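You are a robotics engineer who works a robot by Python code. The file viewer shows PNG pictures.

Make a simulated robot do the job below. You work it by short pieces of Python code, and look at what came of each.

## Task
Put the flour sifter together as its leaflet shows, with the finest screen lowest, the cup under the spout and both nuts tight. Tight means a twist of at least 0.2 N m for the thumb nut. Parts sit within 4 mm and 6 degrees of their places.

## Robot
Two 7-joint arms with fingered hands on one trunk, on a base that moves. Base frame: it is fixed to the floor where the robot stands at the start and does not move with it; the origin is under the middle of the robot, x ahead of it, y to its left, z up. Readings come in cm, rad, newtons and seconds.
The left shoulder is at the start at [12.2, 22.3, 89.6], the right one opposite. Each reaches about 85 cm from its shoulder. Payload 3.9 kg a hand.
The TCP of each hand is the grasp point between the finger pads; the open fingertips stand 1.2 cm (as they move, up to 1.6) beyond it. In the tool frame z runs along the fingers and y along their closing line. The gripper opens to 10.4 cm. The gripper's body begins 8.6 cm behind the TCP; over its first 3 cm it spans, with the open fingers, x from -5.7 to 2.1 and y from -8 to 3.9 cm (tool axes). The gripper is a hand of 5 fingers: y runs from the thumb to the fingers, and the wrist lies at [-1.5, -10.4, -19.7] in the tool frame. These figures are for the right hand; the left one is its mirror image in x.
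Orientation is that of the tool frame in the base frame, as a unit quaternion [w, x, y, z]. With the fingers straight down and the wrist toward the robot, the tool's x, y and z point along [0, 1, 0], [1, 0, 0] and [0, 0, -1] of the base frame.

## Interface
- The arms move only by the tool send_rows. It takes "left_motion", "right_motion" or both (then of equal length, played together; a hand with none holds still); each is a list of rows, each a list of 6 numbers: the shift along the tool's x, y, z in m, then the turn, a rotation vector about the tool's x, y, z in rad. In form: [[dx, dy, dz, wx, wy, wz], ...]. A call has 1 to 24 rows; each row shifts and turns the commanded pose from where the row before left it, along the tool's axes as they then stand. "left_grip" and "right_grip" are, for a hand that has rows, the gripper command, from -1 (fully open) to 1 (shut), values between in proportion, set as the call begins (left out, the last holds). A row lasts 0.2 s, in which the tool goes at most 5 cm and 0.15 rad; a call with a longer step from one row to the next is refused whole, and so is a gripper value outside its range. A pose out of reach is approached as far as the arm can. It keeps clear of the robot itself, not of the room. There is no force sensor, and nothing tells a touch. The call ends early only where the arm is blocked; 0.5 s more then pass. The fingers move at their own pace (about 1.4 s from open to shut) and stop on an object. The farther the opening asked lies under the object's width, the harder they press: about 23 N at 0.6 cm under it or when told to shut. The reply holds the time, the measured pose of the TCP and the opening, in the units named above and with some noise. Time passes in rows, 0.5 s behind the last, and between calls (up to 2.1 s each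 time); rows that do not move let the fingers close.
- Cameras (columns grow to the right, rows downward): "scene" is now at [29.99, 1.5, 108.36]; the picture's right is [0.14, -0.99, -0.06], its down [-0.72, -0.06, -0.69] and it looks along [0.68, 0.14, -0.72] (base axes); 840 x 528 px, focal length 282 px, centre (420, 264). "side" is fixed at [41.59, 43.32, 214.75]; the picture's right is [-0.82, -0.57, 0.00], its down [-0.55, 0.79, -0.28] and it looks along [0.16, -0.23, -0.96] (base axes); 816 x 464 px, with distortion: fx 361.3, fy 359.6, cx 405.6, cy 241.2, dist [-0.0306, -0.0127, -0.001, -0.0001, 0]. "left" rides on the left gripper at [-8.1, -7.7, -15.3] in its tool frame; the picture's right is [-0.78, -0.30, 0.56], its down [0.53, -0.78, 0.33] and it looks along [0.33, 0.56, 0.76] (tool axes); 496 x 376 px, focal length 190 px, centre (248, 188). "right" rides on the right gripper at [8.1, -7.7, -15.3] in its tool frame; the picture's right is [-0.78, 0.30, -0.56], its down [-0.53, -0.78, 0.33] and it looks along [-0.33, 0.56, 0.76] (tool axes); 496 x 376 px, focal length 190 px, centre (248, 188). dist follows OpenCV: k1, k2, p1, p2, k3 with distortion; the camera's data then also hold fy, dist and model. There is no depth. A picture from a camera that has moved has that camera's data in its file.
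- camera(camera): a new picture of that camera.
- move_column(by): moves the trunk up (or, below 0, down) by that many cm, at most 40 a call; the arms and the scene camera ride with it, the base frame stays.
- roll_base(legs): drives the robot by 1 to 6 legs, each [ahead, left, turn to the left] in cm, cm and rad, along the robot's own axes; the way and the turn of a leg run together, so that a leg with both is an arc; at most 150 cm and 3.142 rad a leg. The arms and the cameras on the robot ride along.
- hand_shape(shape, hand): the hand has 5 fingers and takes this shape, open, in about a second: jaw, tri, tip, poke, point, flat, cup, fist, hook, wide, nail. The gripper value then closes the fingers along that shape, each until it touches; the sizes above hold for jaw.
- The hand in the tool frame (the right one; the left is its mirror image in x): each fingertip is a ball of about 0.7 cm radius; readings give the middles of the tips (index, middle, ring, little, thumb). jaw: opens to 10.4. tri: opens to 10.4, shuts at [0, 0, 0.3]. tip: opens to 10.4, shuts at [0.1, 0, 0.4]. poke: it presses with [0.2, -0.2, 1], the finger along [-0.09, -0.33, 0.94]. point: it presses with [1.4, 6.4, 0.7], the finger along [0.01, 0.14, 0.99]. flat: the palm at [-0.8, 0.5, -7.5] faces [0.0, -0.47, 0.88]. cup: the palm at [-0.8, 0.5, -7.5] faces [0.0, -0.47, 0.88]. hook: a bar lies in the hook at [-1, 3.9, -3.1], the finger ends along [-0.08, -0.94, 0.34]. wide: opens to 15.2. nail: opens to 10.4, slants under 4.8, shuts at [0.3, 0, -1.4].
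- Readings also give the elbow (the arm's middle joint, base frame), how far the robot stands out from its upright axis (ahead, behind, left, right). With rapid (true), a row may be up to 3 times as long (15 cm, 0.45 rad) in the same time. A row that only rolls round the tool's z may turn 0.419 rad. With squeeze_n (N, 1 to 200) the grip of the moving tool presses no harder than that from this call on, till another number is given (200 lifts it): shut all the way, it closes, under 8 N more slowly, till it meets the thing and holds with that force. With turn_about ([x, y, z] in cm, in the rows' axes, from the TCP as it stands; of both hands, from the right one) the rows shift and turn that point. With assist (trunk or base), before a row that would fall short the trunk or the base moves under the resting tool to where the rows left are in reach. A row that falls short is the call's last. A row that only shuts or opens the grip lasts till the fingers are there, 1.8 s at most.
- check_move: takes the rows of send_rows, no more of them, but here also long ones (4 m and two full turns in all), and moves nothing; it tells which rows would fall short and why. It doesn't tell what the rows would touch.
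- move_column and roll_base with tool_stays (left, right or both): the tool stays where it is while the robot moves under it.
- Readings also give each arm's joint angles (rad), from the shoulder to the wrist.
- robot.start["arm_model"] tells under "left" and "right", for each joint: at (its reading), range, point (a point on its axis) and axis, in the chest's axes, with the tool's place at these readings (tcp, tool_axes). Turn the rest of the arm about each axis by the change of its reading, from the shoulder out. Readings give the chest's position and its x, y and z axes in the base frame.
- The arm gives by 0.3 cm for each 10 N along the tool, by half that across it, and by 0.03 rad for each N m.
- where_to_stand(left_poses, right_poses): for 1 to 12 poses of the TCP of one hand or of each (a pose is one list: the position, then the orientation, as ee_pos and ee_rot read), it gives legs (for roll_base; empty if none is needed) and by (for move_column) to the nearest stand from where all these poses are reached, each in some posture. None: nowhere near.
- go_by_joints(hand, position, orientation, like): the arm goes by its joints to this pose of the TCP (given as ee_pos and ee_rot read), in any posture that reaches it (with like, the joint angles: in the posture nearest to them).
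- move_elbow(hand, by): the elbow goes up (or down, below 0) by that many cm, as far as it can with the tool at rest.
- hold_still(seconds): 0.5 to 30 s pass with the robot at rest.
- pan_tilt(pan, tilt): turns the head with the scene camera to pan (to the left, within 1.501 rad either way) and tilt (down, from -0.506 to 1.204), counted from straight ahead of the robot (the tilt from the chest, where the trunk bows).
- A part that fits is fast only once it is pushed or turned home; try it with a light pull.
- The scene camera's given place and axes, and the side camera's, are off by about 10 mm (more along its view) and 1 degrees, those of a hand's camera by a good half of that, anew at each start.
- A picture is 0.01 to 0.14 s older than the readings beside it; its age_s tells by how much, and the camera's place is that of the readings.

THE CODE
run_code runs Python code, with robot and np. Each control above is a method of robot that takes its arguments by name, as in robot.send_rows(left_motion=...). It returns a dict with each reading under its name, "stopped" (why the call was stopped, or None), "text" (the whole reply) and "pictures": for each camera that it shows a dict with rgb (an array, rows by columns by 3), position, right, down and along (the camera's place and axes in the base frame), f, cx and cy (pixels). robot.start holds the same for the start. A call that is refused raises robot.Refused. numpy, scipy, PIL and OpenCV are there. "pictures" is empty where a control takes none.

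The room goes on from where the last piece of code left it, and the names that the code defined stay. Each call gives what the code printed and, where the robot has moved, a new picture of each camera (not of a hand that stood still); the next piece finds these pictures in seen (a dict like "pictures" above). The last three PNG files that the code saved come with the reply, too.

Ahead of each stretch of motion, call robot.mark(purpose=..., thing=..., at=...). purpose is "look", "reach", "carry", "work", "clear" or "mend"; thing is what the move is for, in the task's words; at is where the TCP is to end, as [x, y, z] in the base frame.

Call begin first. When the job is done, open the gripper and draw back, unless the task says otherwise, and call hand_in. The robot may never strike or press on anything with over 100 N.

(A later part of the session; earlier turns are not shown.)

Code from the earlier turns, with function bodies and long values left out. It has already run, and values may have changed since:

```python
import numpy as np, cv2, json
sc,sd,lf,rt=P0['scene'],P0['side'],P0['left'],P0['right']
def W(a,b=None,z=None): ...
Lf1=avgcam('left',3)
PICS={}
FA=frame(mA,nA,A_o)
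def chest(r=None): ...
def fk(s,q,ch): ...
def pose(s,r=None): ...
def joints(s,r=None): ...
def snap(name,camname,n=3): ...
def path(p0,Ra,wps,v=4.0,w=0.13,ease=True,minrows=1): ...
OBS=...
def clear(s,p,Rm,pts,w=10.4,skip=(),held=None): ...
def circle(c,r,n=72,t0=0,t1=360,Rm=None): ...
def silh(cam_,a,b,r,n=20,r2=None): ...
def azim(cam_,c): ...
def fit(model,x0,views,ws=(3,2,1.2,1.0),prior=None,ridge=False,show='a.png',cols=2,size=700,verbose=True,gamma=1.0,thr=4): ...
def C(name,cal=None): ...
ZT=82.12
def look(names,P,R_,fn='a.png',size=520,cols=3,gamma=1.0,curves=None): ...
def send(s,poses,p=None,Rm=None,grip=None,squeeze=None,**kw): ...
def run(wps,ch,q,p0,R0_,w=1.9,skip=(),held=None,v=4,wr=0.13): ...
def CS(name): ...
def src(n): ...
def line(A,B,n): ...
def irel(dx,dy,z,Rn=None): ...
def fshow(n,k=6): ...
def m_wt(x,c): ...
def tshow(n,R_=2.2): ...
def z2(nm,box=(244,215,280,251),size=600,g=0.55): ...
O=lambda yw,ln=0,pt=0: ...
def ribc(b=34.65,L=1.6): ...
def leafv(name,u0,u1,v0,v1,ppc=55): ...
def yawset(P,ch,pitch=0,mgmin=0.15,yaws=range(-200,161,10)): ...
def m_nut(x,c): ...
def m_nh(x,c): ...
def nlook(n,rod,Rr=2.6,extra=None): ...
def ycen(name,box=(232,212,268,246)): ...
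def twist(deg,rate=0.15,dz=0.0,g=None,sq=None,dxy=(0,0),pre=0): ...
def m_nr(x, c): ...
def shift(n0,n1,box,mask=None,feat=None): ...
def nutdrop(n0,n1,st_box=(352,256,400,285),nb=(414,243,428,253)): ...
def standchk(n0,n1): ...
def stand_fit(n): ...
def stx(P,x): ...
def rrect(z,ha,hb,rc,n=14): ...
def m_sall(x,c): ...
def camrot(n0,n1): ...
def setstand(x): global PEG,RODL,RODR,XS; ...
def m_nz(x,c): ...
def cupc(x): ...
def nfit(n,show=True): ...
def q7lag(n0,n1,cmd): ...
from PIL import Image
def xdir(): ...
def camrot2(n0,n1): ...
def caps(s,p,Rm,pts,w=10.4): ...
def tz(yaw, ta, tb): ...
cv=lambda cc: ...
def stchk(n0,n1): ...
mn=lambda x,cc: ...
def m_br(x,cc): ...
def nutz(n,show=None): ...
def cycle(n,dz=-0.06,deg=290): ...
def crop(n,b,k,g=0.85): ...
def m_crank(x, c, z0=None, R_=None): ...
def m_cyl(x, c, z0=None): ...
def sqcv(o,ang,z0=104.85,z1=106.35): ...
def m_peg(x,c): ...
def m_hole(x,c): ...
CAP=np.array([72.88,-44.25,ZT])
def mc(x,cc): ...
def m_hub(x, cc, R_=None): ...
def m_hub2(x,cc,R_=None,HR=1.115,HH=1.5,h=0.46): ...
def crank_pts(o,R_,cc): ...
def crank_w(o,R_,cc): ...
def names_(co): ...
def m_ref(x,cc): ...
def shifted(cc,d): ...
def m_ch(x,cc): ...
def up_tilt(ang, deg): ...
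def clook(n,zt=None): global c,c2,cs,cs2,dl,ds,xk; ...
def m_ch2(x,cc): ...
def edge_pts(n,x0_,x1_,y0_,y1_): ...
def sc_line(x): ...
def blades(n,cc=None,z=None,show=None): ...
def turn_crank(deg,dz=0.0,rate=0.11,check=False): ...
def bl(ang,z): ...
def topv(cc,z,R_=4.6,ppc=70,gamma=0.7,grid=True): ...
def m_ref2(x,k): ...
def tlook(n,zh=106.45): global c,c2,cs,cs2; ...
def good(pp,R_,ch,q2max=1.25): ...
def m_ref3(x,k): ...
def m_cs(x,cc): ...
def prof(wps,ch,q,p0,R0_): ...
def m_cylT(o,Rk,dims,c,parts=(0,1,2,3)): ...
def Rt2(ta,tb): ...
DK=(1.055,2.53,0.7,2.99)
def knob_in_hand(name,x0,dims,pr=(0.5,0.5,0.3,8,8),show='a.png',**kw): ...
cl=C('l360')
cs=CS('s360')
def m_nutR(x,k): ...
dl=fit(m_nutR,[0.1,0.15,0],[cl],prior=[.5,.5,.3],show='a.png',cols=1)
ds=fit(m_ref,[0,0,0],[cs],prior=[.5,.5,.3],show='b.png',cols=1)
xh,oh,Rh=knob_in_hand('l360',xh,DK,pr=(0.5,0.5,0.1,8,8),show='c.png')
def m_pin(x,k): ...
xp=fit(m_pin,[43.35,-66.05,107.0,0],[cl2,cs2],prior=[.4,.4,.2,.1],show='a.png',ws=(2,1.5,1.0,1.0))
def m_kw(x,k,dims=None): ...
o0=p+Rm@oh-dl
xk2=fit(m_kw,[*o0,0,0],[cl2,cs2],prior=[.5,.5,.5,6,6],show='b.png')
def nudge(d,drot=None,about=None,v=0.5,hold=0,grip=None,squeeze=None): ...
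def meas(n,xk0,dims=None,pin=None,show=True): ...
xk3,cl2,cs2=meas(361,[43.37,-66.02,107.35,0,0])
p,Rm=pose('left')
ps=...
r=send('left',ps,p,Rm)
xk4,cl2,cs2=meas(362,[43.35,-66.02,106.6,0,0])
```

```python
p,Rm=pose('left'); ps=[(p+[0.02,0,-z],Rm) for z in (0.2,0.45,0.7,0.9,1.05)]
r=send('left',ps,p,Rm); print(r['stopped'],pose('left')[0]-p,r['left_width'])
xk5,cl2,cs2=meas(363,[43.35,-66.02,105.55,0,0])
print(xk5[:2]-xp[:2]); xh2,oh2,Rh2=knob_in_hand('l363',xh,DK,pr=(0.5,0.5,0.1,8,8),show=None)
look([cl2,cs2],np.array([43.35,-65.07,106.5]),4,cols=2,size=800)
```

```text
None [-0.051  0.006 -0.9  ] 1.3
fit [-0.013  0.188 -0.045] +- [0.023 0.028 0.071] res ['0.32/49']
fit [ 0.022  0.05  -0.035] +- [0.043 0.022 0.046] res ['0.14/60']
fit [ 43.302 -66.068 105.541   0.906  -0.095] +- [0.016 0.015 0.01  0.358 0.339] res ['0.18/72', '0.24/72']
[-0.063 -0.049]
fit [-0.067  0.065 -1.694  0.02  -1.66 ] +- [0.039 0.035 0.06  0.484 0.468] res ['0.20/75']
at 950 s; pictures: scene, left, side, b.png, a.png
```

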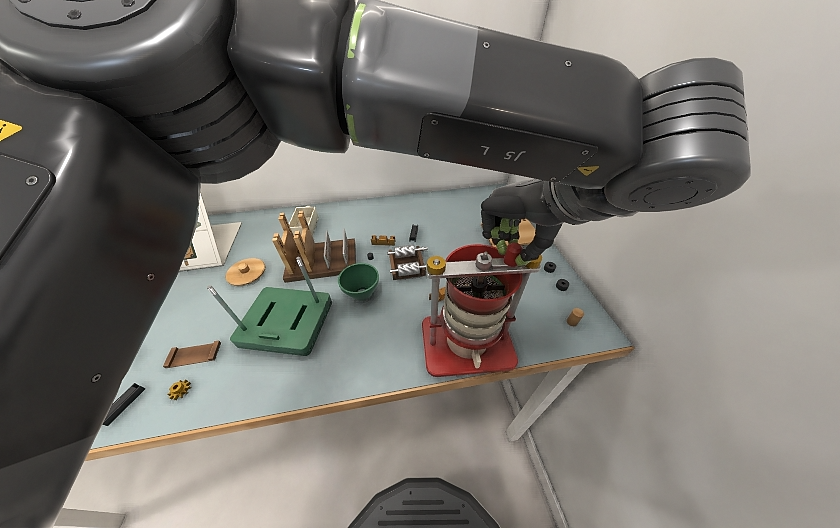

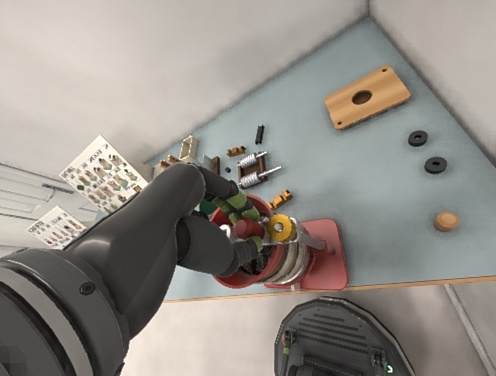

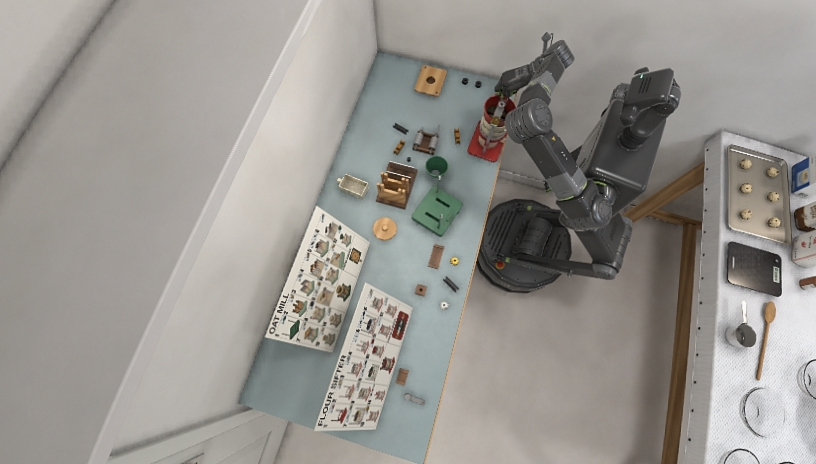

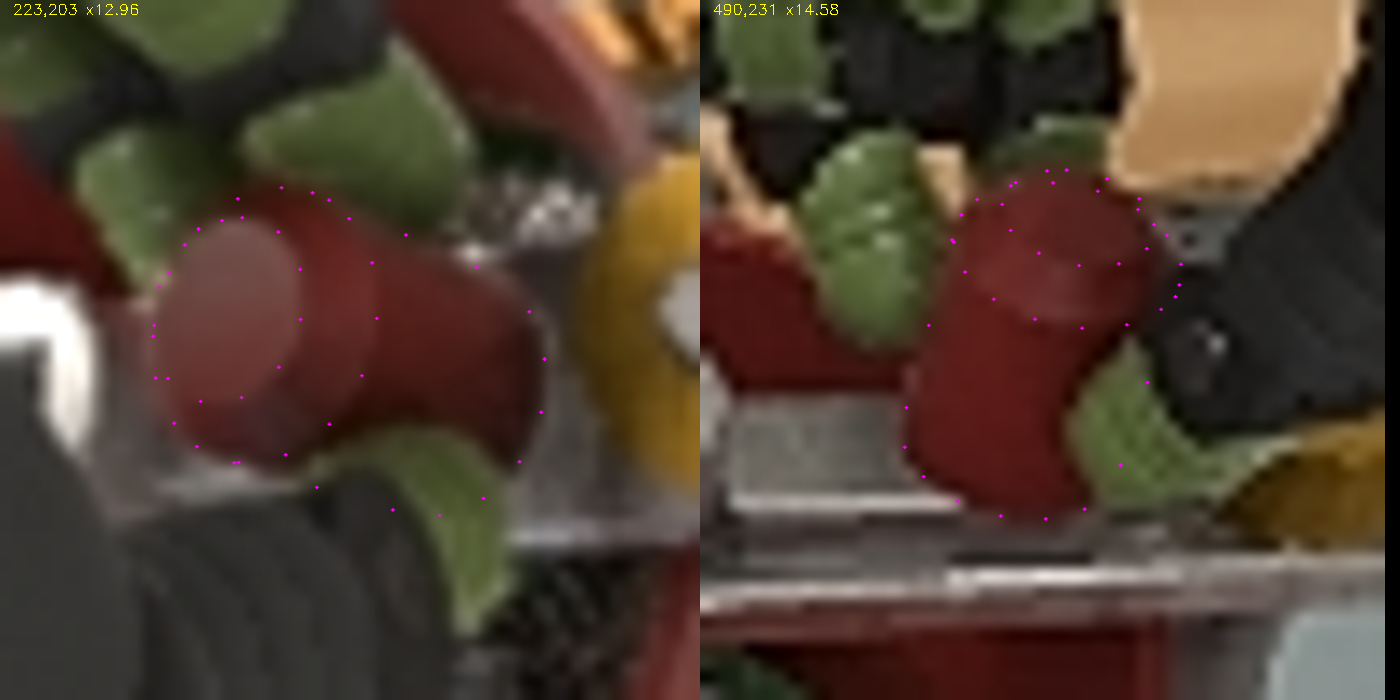

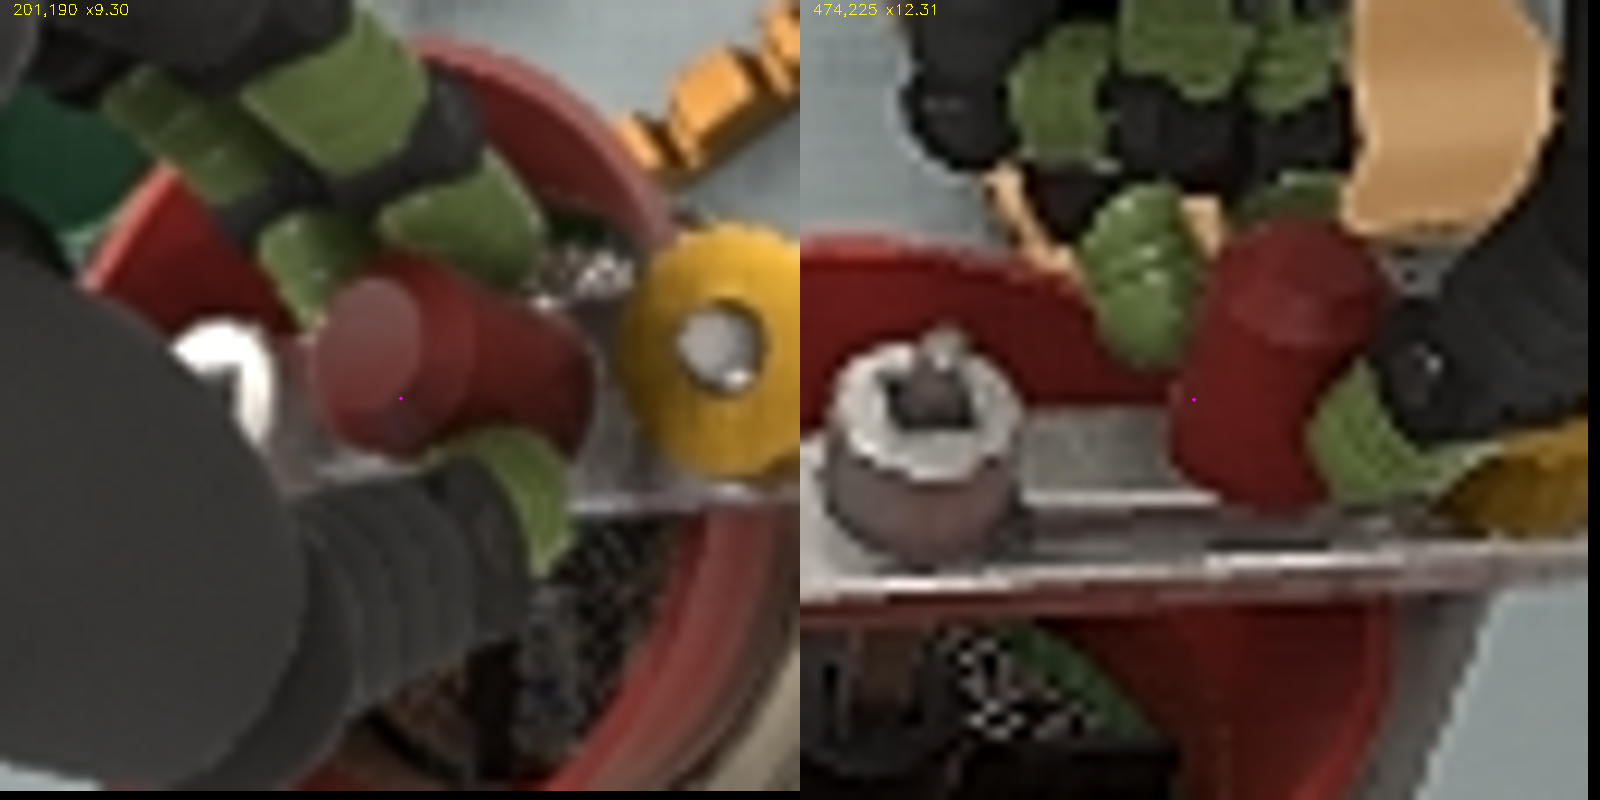

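```python
robot.mark(purpose='work',thing='red knob',at=W(43.35,-66.05,106.9).tolist())
p,Rm=pose('left'); ps=[(p+[0.0,0,-z],Rm) for z in (0.15,0.3,0.42,0.42)]
r=send('left',ps,p,Rm); print(r['stopped'],pose('left')[0]-p,r['left_width'],r['left_fingertips'])
xk6,cl2,cs2=meas(364,[43.3,-66.05,105.4,0,0])
print(xk6[:2]-xp[:2]); xh2,oh2,Rh2=knob_in_hand('l364',xh,DK,pr=(0.5,0.5,0.1,8,8),show=None)
look([cl2,cs2],np.array([43.35,-65.07,106.5]),4,cols=2,size=800)
```

```text
None [ 0.13  -0.054 -0.17 ] 1.29 [[-0.94, 1.07, 0.38], [0.87, 1.37, 0.42], [2.55, -0.42, -6.47], [3.58, -0.62, -6.94], [0.01, -1.59, 0.29]]
fit [ 0.012 -0.01  -0.012] +- [0.02  0.027 0.065] res ['0.23/49']
fit [ 0.021  0.048 -0.023] +- [0.043 0.021 0.046] res ['0.13/58']
fit [ 43.365 -65.984 105.585   0.22   -0.22 ] +- [0.016 0.015 0.01  0.354 0.344] res ['0.17/71', '0.19/75']
[0.    0.035]
fit [ 0.028  0.032 -1.63  -0.432 -1.832] +- [0.035 0.032 0.059 0.452 0.412] res ['0.17/72']
at 951 s; pictures: scene, side, b.png, a.png
```

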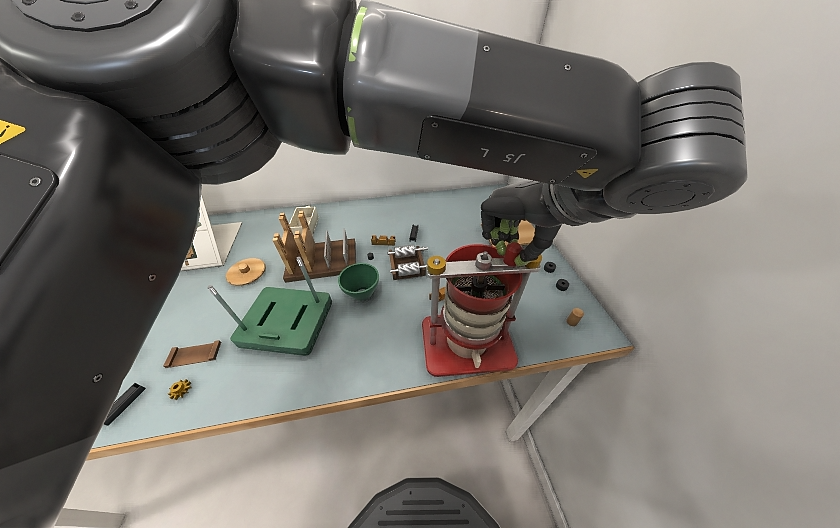

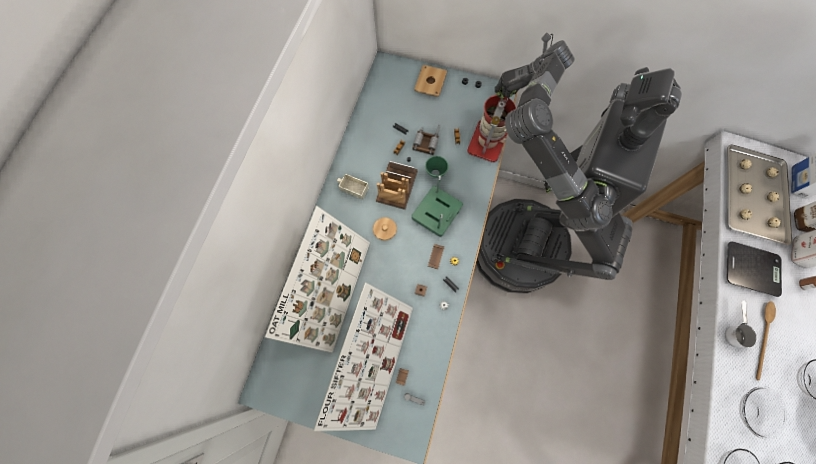

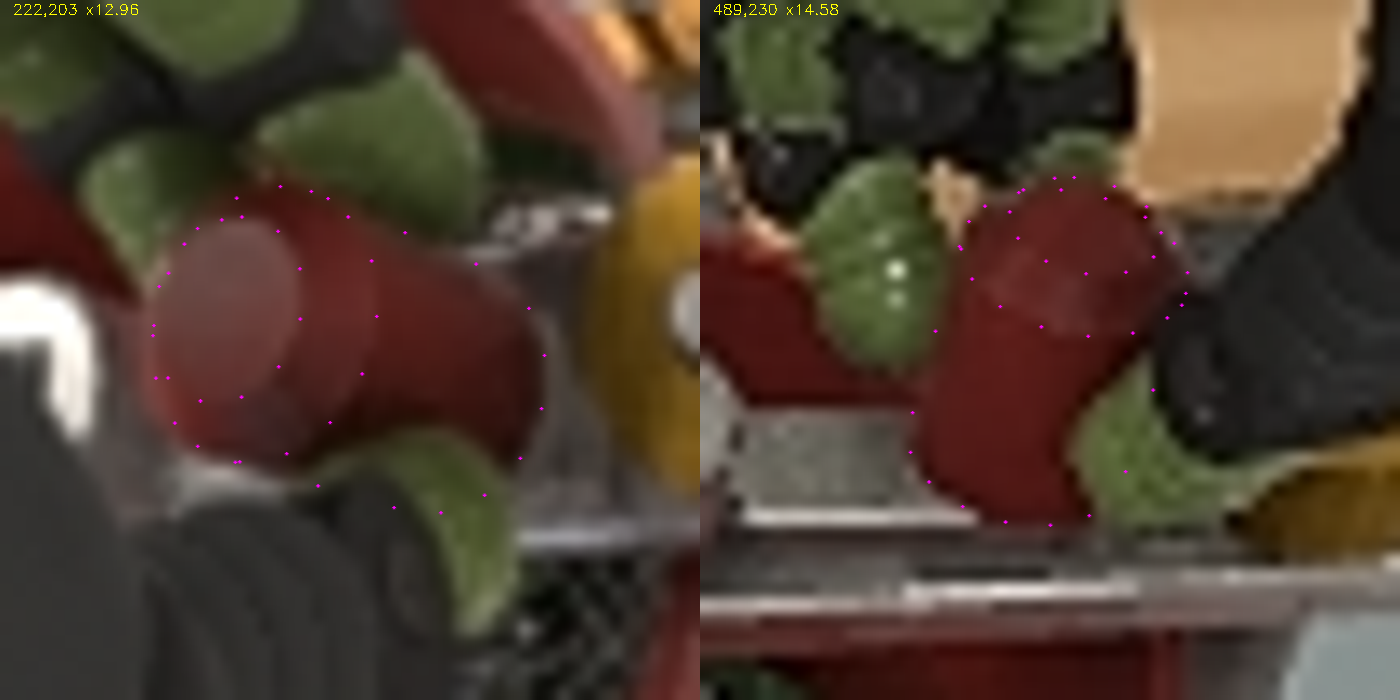

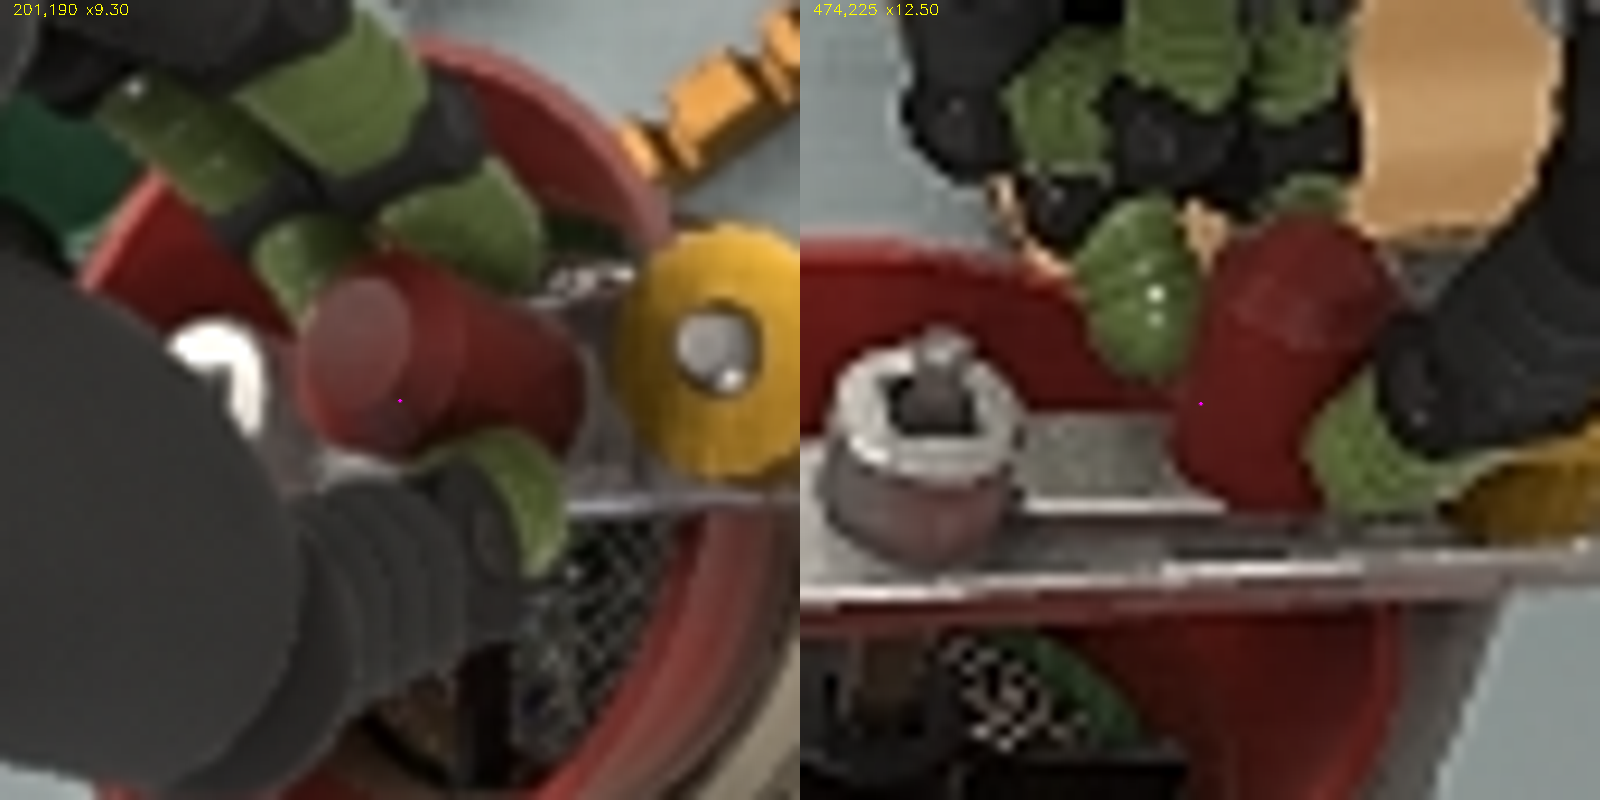

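```python
import os,glob
fs=sorted(glob.glob('*.png'),key=os.path.getmtime); print(os.getcwd(),[(f,Image.open(f).size) for f in fs])
for k in ('leafA','leafB','leafAs','leafBs','leafBl'): P=OBS[k][0]; print(k,P.min(0),P.max(0))
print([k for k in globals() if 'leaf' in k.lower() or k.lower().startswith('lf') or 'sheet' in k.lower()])
print(list(PICS.keys())[:40])
```

```text
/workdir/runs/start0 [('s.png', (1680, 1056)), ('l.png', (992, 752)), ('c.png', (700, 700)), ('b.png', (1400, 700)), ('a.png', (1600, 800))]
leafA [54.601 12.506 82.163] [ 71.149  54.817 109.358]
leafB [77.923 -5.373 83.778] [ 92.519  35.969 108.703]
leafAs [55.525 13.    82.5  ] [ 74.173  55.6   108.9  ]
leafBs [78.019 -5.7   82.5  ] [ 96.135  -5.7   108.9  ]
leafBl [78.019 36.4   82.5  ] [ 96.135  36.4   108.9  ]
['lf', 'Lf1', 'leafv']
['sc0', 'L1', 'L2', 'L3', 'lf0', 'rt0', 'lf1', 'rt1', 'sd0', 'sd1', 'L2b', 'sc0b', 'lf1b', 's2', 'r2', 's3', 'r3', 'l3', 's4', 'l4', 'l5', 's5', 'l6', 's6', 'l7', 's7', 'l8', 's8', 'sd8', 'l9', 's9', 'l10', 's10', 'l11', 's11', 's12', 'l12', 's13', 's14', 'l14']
at 951 s; pictures: none, as the robot has not moved
```

```python
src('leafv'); print(type(lf),type(Lf1))
try: print(np.array(lf).shape, np.array(Lf1).shape)
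except Exception as e: print(e)
for n in ['L1','L2','L3','L2b','lf0','lf1','lf1b','sc0']: print(n,PICS[n]['cam'],C(n)['position'].round(0),C(n)['along'].round(2))
```

```text
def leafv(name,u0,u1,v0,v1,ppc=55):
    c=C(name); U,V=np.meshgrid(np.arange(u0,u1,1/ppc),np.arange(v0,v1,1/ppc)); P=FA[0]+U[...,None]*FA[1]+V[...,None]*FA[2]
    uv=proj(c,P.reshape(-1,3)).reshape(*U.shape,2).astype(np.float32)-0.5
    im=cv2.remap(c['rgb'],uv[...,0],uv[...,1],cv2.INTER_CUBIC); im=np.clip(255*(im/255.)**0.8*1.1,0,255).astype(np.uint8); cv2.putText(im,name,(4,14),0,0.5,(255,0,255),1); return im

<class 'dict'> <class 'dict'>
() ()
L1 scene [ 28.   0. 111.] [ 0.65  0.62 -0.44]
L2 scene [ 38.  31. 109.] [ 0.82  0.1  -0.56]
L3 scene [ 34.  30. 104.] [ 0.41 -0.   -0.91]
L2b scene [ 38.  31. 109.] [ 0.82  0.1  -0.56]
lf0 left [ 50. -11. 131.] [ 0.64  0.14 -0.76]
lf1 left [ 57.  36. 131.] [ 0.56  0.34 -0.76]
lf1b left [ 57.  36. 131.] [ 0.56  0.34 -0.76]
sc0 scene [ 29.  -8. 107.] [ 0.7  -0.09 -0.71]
at 951 s; pictures: none, as the robot has not moved
```

```python
im=Image.fromarray(PICS['L2b']['rgb']); im.resize((1680,1056),Image.BICUBIC).save('a.png')
im=Image.fromarray(PICS['L3']['rgb']); im.resize((1680,1056),Image.BICUBIC).save('b.png')
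print(FA)
```

```text
(array([ 71.7  ,  56.987, 110.224]), array([-0.02, -1.  ,  0.  ]), array([-0.5  ,  0.01 , -0.866]))
at 951 s; pictures: a.png, b.png
```

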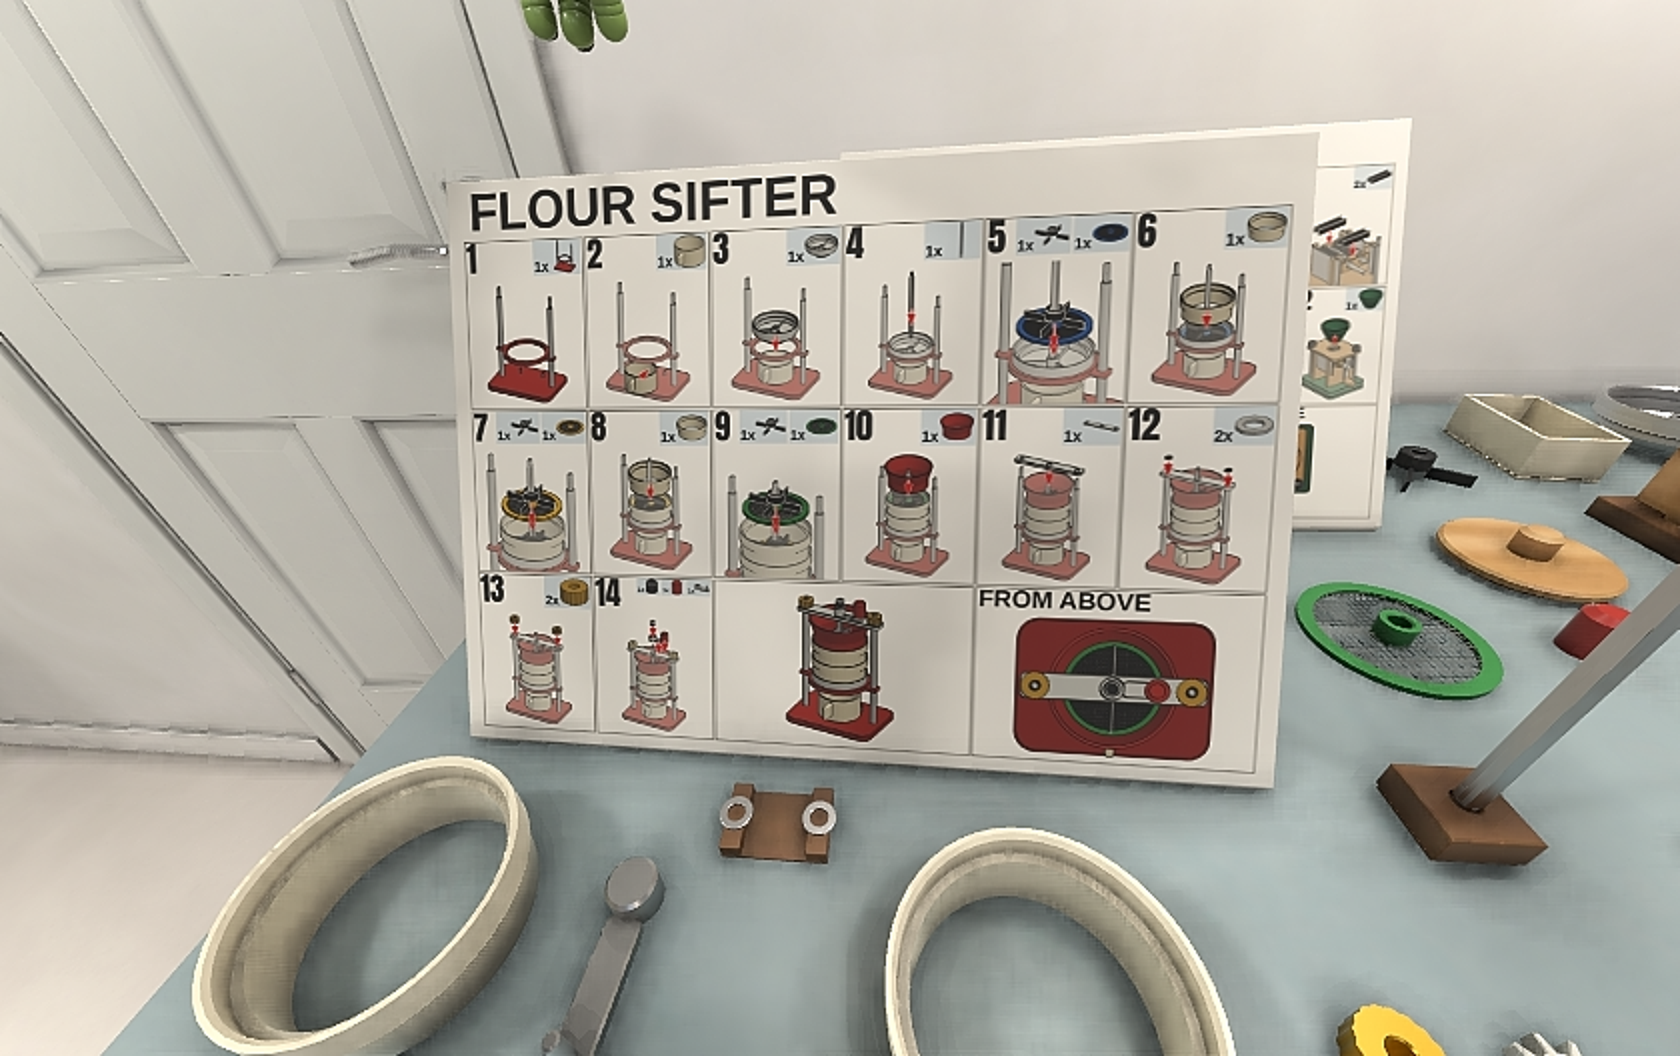

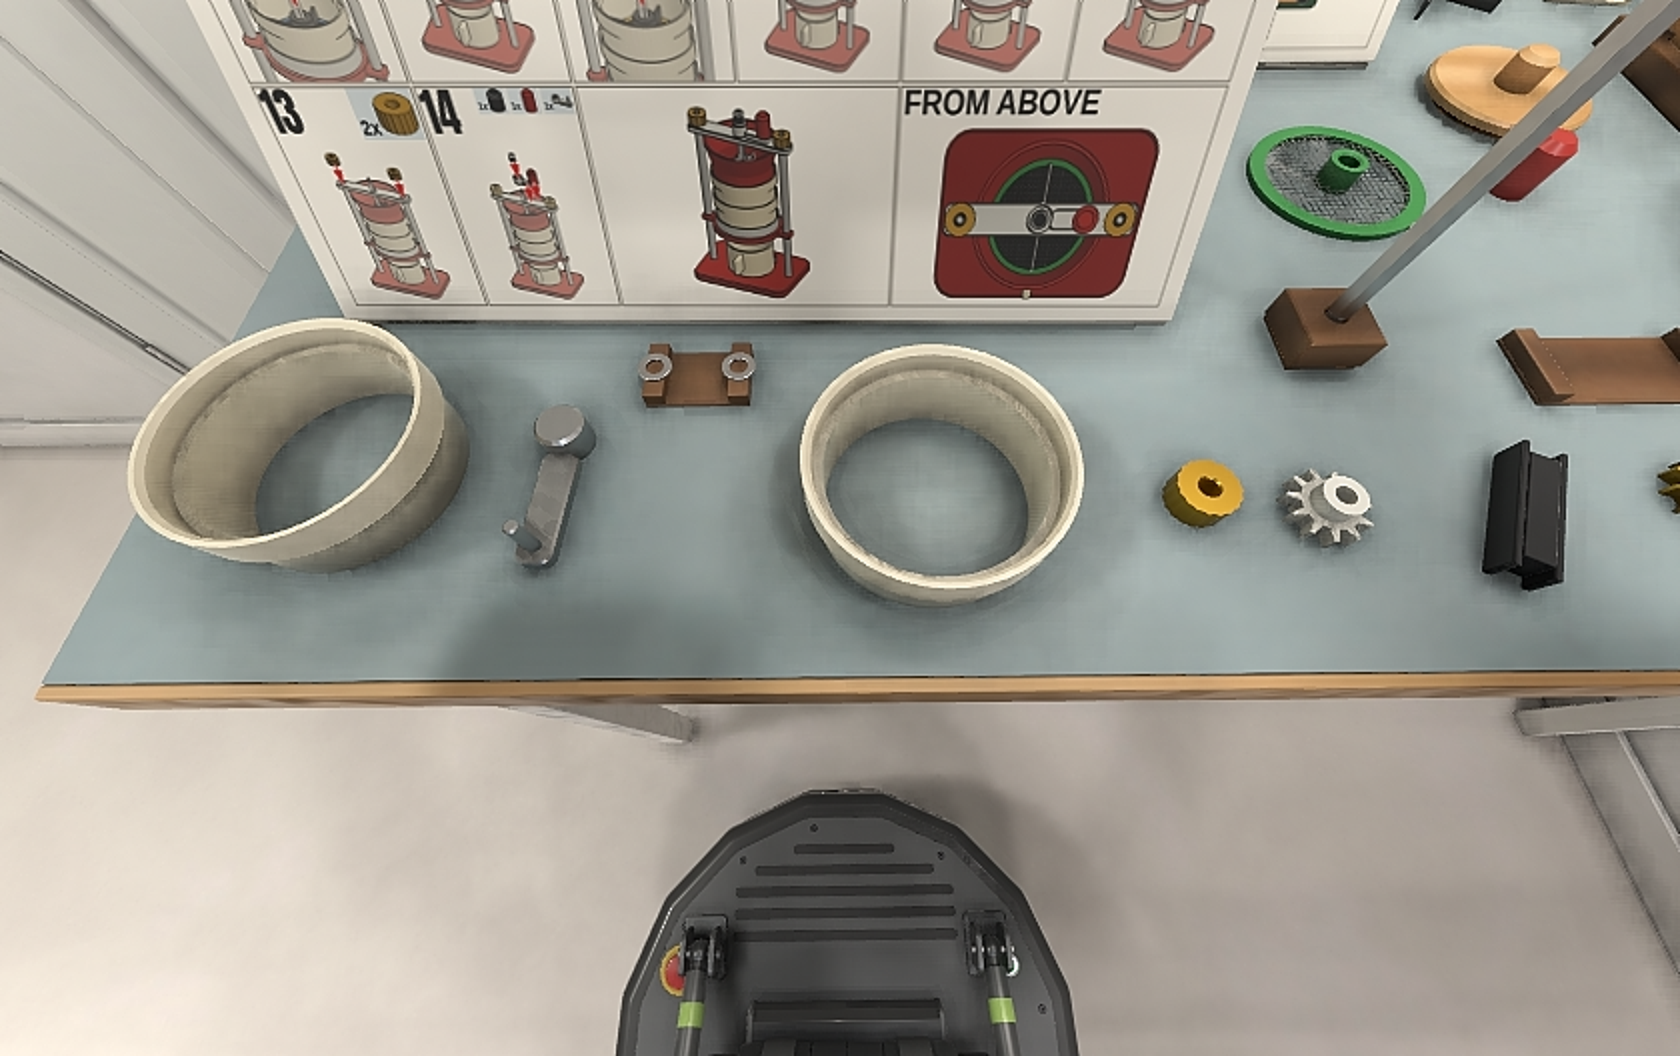

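```python
p,Rm=pose('left'); q=joints('left'); ch=chest(); print(p,q)
for k in ('rack','rack2','ghopper','rollers'): P=OBS[k][0]; print(k,P.min(0),P.max(0),OBS[k][1])
OBS['knob']=(line([43.35,-66.03,105.6],[43.35,-66.03,107.6],6),1.06)
for yw in (-20,-10,0,10,15,25,35):
    RC=O(yw); pc=CAP+[0,0,1.3]-RC@np.array([0,0.05,0])
    w3=[(p+[0,0,3.6],Rm),((53,-60,110.5),None),((68,-48,101),RC),(pc+[-0.3,-0.2,9],RC),(pc+[0,0,3],RC)]
    qe,pe,s=run(w3,ch,q,p,Rm,w=2.8,skip=('knob',)); print(yw,s)
    qe2,pe2,s=run([(pc,RC)],ch,qe,pe[0],pe[1],w=2.8); print('   ',s, [(round(a,1),b,c) for a,b,c in clear('left',pc,RC,fk('left',qe2,ch)[2],2.8)[:4]])
look(['s357','l360'],CAP+[0,0,2],12,cols=2,size=800,curves=lambda c:m_cyl([CAP[0],CAP[1],0.78,1.2,0.6,1.38],c))
```

```text
[ 43.468 -65.996 107.09 ] [ 2.145 -0.204 -1.689  1.52  -1.634  1.717 -1.049]
rack [ 70.2  -29.47  84.  ] [ 78.7  -24.93  94.2 ] 0.8
rack2 [ 68. -41.  84.] [ 80.5 -22.5  89.5] 0.3
ghopper [ 56.528 -45.988  85.5  ] [ 65.124 -37.392  88.114] 0.2
rollers [ 64. -59.  86.] [ 73.5 -48.5  86. ] 0.3
-20 n15 err0.000 mg0.20(j2) q6 0.78..1.75 dq0.19 cl 1.0 little-rack2 qend [ 1.61  0.44 -1.88  1.2  -1.94  0.78 -2.31] el [ 44. -17. 115.]
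    n1 err0.000 mg0.67(j3) q6 0.73..0.73 dq0.05 cl 0.7 palmL-rack2 qend [ 1.56  0.42 -1.89  1.16 -1.98  0.73 -2.29] el [ 44. -18. 113.] [(np.float64(0.7), 'palmL', 'rack2'), (np.float64(1.0), 'wrist', 'rack2'), (np.float64(1.1), 'little', 'rack2'), (np.float64(1.3), 'thumb', 'rack2')]
-10 n15 err0.000 mg0.20(j2) q6 0.86..1.75 dq0.13 cl 0.7 little-rack2 qend [ 1.64  0.4  -1.92  1.21 -2.02  0.86 -2.06] el [ 45. -19. 115.]
    n1 err0.000 mg0.63(j3) q6 0.81..0.81 dq0.05 cl 0.4 palmL-rack2 qend [ 1.59  0.39 -1.94  1.17 -2.06  0.81 -2.03] el [ 45. -19. 114.] [(np.float64(0.4), 'palmL', 'rack2'), (np.float64(0.8), 'little', 'rack2'), (np.float64(1.3), 'wrist', 'rack2'), (np.float64(1.6), 'ring', 'rack2')]
0 n15 err0.000 mg0.20(j2) q6 0.95..1.75 dq0.09 cl 0.4 little-rack2 qend [ 1.66  0.36 -1.96  1.2  -2.05  0.95 -1.85] el [ 45. -20. 116.]
    n1 err0.000 mg0.59(j3) q6 0.91..0.91 dq0.05 cl 0.0 palmL-rack2 qend [ 1.61  0.34 -1.97  1.16 -2.09  0.91 -1.82] el [ 45. -21. 114.] [(np.float64(0.0), 'palmL', 'rack2'), (np.float64(0.5), 'little', 'rack2'), (np.float64(1.2), 'ring', 'rack2'), (np.float64(1.7), 'palmM', 'rack2')]
10 n15 err0.000 mg0.20(j2) q6 1.05..1.75 dq0.09 cl 0.3 little-rack2 qend [ 1.67  0.3  -1.99  1.16 -2.05  1.05 -1.68] el [ 45. -22. 116.]
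    n1 err0.000 mg0.56(j3) q6 1.01..1.01 dq0.05 cl -0.0 palmL-rack2 qend [ 1.62  0.28 -2.    1.12 -2.08  1.01 -1.65] el [ 45. -22. 114.] [(np.float64(-0.0), 'palmL', 'rack2'), (np.float64(0.5), 'little', 'rack2'), (np.float64(0.8), 'ring', 'rack2'), (np.float64(1.3), 'palmM', 'rack2')]
15 n15 err0.000 mg0.20(j2) q6 1.10..1.75 dq0.09 cl 0.2 little-rack2 qend [ 1.67  0.27 -2.    1.13 -2.04  1.1  -1.61] el [ 45. -23. 116.]
    n1 err0.000 mg0.55(j3) q6 1.06..1.06 dq0.05 cl -0.2 palmL-rack2 qend [ 1.62  0.25 -2.02  1.09 -2.07  1.06 -1.58] el [ 45. -23. 114.] [(np.float64(-0.2), 'palmL', 'rack2'), (np.float64(0.4), 'little', 'rack2'), (np.float64(0.6), 'ring', 'rack2'), (np.float64(1.1), 'palmM', 'rack2')]
25 n15 err0.000 mg0.20(j2) q6 1.19..1.75 dq0.09 cl 0.3 little-rack2 qend [ 1.67  0.21 -2.02  1.06 -2.    1.19 -1.48] el [ 45. -25. 116.]
    n1 err0.000 mg0.53(j3) q6 1.15..1.15 dq0.05 cl -0.1 palmL-rack2 qend [ 1.62  0.19 -2.03  1.02 -2.02  1.15 -1.46] el [ 45. -25. 114.] [(np.float64(-0.1), 'palmL', 'rack2'), (np.float64(0.3), 'ring', 'rack2'), (np.float64(0.5), 'little', 'rack2'), (np.float64(0.9), 'palmM', 'rack2')]
35 n15 err0.000 mg0.20(j2) q6 1.28..1.75 dq0.09 cl 0.2 little-rack2 qend [ 1.66  0.14 -2.03  0.96 -1.94  1.28 -1.38] el [ 45. -27. 116.]
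    n1 err0.000 mg0.52(j3) q6 1.24..1.24 dq0.06 cl -0.2 palmL-rack2 qend [ 1.61  0.12 -2.05  0.92 -1.97  1.24 -1.36] el [ 45. -28. 114.] [(np.float64(-0.2), 'palmL', 'rack2'), (np.float64(0.2), 'ring', 'rack2'), (np.float64(0.4), 'little', 'rack2'), (np.float64(0.6), 'palmM', 'rack2')]
at 951 s; pictures: a.png
```

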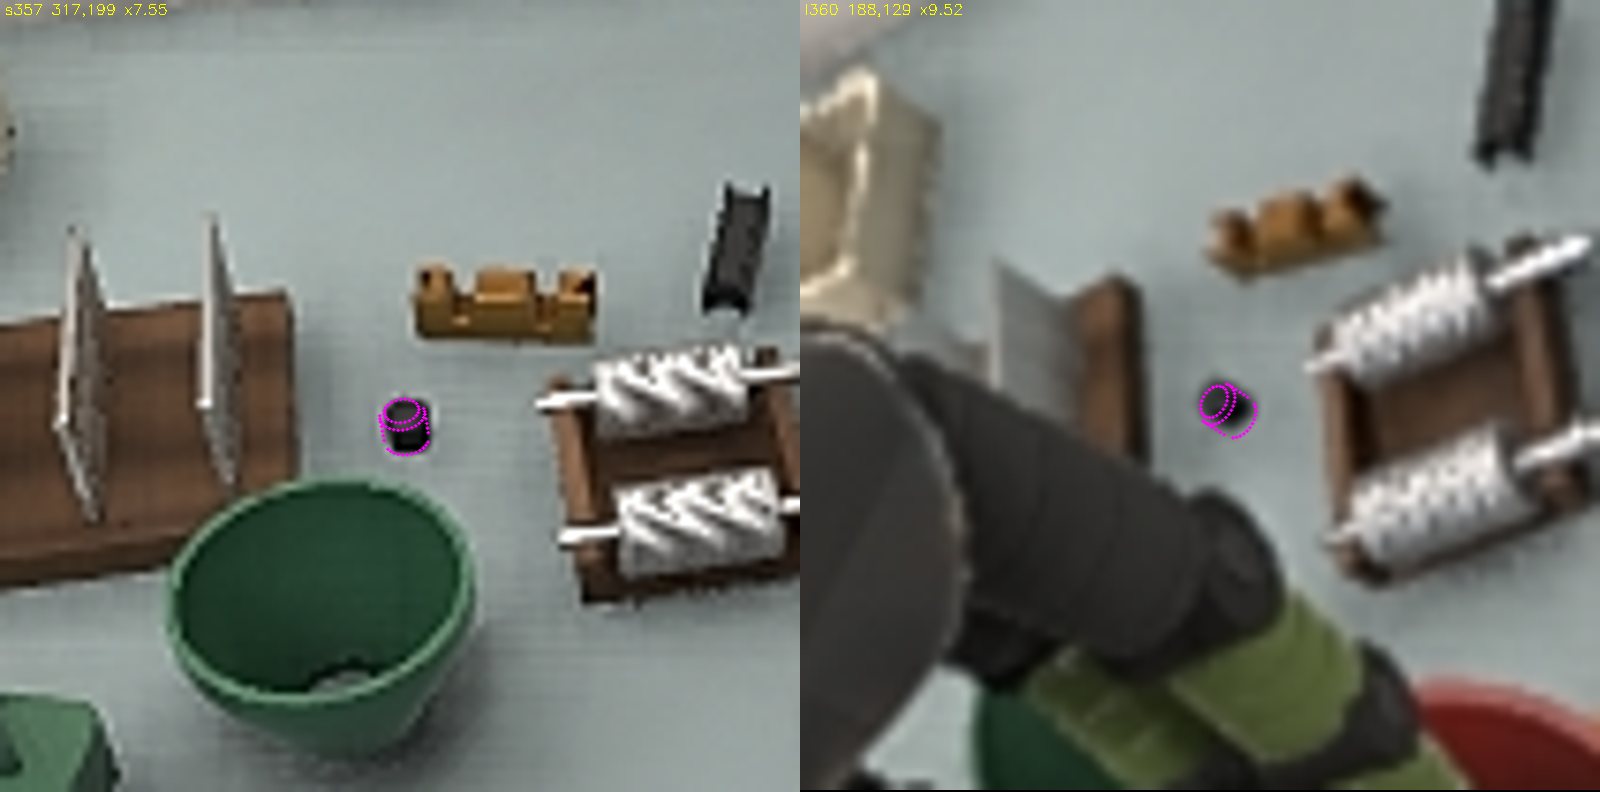

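```python
def ray(c,uv):
    d=c['right']*(uv[0]-c['cx'])/c['f']+c['down']*(uv[1]-c['cy'])/c['f']+c['along']; return c['position'],d/np.linalg.norm(d)
def tri2(rs):
    A=sum(np.eye(3)-np.outer(d,d) for o,d in rs); b=sum((np.eye(3)-np.outer(d,d))@o for o,d in rs); X=np.linalg.solve(A,b); return X,[np.linalg.norm(np.cross(X-o,d)) for o,d in rs]
def onz(c,uv,z): o,d=ray(c,uv); return o+d*(z-o[2])/d[2]
cs_=CS('s357'); cl_=C('l360')
X,e=tri2([ray(cs_,(345.2,227.5)),ray(cl_,(208.8,156.1))]); print(X,e)
print(onz(cs_,(344.15,252.6),X[2]), onz(cs_,(347.7,263),83.6), onz(cs_,(317+288/7.55,199+292/7.55),83.6))
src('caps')
for k,P in (('bear',onz(cs_,(317+420/7.55,199+338/7.55),ZT)),('axle',onz(cs_,(317+540/7.55,199+403/7.55),85))): print(k,P)
```

```text
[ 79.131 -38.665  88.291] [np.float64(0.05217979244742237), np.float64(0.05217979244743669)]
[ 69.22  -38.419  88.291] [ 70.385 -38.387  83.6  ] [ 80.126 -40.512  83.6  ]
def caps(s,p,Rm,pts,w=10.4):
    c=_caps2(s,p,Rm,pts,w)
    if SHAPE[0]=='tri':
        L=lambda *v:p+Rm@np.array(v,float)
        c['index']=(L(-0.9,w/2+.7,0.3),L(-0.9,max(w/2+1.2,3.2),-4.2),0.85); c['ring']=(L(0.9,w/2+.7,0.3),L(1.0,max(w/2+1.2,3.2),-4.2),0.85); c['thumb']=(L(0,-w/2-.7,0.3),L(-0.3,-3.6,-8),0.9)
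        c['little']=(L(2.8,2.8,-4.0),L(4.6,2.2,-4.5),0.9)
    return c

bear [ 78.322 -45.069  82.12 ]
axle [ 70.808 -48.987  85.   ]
at 951 s; pictures: none, as the robot has not moved
```

```python
def grid(p0,u,v,n=12,m=8): return np.array([np.array(p0)+np.array(u)*i+np.array(v)*j for i in np.linspace(0,1,n) for j in np.linspace(0,1,m)])
OBS['rack2']=(np.vstack([grid((69.2,-38.45,83.6),(9.9,-0.2,0),(0,0,4.7),21,8),grid((69.2,-34,83.6),(9.9,-0.2,0),(0,0,4.7),21,8),grid((68,-40.5,83.4),(12.3,0,0),(0,18,0),13,19)]),0.2)
OBS['bear']=(grid((78.3,-45,83),(1.5,0,0),(0,-6.5,0),3,8),0.8)
for yw in (-45,-35,-25,-15,0,15):
    RC=O(yw); pc=CAP+[0,0,1.3]-RC@np.array([0,0.05,0])
    w3=[(p+[0,0,3.6],Rm),((53,-60,110.5),None),((68,-49,101),RC),(pc+[-0.3,-0.3,9],RC),(pc+[0,0,3],RC)]
    qe,pe,s=run(w3,ch,q,p,Rm,w=2.8,skip=('knob',)); print(yw,s)
    qe2,pe2,s=run([(pc,RC)],ch,qe,pe[0],pe[1],w=2.8); print('   ',qe2.round(2), [(float(round(a,1)),b,c) for a,b,c in clear('left',pc,RC,fk('left',qe2,ch)[2],2.8)[:5]])
```

```text
-45 n17 err0.309 mg0.00(j7) q6 0.59..1.74 dq0.68 cl 1.0 index-rollers qend [ 1.7   0.55 -2.02  1.11 -1.47  0.59 -3.  ] el [ 43. -14. 117.]
    [ 1.64  0.53 -2.02  1.08 -1.5   0.55 -3.  ] [(0.6, 'index', 'rollers'), (1.1, 'thumb', 'rack2'), (1.7, 'ring', 'bear'), (2.0, 'wrist', 'rack2'), (2.4, 'ring', 'rollers')]
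-35 n16 err0.000 mg0.20(j2) q6 0.71..1.74 dq0.25 cl 1.3 index-rollers qend [ 1.56  0.47 -1.78  1.14 -1.73  0.71 -2.8 ] el [ 44. -16. 113.]
    [ 1.51  0.45 -1.79  1.1  -1.75  0.66 -2.8 ] [(1.1, 'fore', 'grodR'), (1.1, 'index', 'rollers'), (1.4, 'thumb', 'rack2'), (1.5, 'ring', 'bear'), (2.0, 'little', 'rack2')]
-25 n15 err0.000 mg0.20(j2) q6 0.74..1.75 dq0.22 cl 1.6 index-rollers qend [ 1.6   0.45 -1.85  1.18 -1.88  0.74 -2.46] el [ 44. -17. 114.]
    [ 1.55  0.44 -1.86  1.15 -1.91  0.7  -2.45] [(1.2, 'fore', 'grodR'), (1.3, 'little', 'rack2'), (1.5, 'ring', 'bear'), (1.6, 'index', 'rollers'), (1.7, 'thumb', 'rack2')]
-15 n15 err0.000 mg0.20(j2) q6 0.81..1.75 dq0.16 cl 1.9 index-rollers qend [ 1.63  0.42 -1.9   1.21 -1.99  0.81 -2.18] el [ 44. -18. 115.]
    [ 1.58  0.41 -1.92  1.17 -2.03  0.77 -2.16] [(0.7, 'little', 'rack2'), (1.7, 'ring', 'bear'), (1.7, 'fore', 'grodR'), (1.7, 'palmL', 'rack2'), (2.0, 'index', 'bear')]
0 n15 err0.000 mg0.20(j2) q6 0.95..1.75 dq0.10 cl 1.7 little-rack2 qend [ 1.66  0.36 -1.96  1.2  -2.05  0.95 -1.85] el [ 45. -20. 116.]
    [ 1.61  0.34 -1.98  1.16 -2.09  0.91 -1.82] [(0.0, 'little', 'rack2'), (1.4, 'palmL', 'rack2'), (1.7, 'index', 'bear'), (1.8, 'ring', 'rack2'), (2.0, 'ring', 'bear')]
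15 n15 err0.000 mg0.20(j2) q6 1.10..1.75 dq0.09 cl 1.6 little-rack2 qend [ 1.67  0.27 -2.    1.13 -2.03  1.1  -1.61] el [ 45. -23. 116.]
    [ 1.62  0.25 -2.02  1.09 -2.07  1.06 -1.58] [(-0.3, 'little', 'rack2'), (1.2, 'palmL', 'rack2'), (1.3, 'ring', 'rack2'), (1.5, 'index', 'bear'), (2.2, 'palmM', 'rack2')]
at 951 s; pictures: none, as the robot has not moved
```

```python
for yw,ta,tb in ((-20,0,0),(-20,0,4),(-15,0,4),(-15,0,6),(-10,0,7),(-18,-3,4),(-15,-4,5)):
    RC=tz(yw,ta,tb); pc=CAP+[0,0,1.0]-RC@np.array([0,0.05,0.35])
    w3=[(p+[0,0,3.6],Rm),((53,-60,110.5),None),((68,-49,101),RC),(pc+[-0.3,-0.6,9],RC),(pc+[0,0,3],RC)]
    qe,pe,s=run(w3,ch,q,p,Rm,w=2.8,skip=('knob',)); print(yw,ta,tb,s)
    qe2,pe2,s=run([(pc,RC)],ch,qe,pe[0],pe[1],w=2.8); print('   ',qe2.round(2), [(float(round(a,1)),b,c) for a,b,c in clear('left',pc,RC,fk('left',qe2,ch)[2],2.8)[:6]])
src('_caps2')
```

```text
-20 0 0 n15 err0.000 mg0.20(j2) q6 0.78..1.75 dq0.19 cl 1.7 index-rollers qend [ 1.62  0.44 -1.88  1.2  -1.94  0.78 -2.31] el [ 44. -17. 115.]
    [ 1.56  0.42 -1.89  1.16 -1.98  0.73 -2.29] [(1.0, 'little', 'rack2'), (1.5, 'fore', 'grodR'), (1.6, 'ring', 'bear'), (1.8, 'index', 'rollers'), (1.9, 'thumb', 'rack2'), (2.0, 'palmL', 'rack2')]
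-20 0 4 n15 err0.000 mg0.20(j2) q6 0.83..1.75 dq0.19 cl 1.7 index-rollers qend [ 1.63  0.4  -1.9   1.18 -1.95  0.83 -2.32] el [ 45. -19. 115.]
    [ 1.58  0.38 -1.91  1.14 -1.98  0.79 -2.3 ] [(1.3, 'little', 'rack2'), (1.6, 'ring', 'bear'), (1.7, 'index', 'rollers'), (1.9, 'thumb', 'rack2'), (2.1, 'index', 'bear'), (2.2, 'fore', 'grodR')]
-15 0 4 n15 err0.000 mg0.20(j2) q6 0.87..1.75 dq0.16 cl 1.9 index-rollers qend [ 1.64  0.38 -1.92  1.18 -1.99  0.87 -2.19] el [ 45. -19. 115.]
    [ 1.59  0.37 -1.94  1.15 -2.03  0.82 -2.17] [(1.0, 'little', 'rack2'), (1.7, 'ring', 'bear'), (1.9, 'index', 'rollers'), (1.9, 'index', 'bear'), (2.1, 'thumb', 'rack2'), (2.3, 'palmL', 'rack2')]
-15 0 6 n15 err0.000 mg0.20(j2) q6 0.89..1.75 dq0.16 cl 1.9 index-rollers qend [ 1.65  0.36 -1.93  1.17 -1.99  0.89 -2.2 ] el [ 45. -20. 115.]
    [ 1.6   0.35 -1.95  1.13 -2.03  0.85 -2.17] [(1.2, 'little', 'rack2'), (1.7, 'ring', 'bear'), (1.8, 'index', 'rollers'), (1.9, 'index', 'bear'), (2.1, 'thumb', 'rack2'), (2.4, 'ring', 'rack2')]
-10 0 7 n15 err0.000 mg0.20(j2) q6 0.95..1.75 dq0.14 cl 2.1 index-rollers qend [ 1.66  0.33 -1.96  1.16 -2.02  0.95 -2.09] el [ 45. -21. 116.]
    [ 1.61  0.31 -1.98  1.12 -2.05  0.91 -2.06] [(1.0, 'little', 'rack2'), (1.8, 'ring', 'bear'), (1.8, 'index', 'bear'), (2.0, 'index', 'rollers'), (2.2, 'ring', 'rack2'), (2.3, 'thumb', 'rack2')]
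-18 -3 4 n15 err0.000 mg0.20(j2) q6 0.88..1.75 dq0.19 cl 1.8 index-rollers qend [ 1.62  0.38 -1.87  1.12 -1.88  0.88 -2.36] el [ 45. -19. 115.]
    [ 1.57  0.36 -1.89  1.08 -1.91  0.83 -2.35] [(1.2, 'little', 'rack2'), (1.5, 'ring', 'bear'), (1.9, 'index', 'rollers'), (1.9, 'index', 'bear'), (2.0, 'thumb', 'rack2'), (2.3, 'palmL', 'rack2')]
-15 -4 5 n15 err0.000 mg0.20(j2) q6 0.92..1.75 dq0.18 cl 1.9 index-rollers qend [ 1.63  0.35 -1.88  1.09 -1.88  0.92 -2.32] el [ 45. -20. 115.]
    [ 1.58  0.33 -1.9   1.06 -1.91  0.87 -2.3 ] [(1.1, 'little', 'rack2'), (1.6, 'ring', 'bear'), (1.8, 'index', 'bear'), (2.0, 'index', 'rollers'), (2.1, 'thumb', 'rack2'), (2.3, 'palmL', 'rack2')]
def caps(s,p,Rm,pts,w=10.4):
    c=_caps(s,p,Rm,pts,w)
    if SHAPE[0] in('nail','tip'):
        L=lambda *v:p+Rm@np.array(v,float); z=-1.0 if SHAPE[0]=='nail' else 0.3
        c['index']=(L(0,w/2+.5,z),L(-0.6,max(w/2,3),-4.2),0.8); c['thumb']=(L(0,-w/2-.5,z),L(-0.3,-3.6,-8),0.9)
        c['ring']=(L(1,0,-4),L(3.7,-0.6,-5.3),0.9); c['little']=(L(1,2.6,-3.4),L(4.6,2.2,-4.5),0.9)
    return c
at 951 s; pictures: none, as the robot has not moved
```

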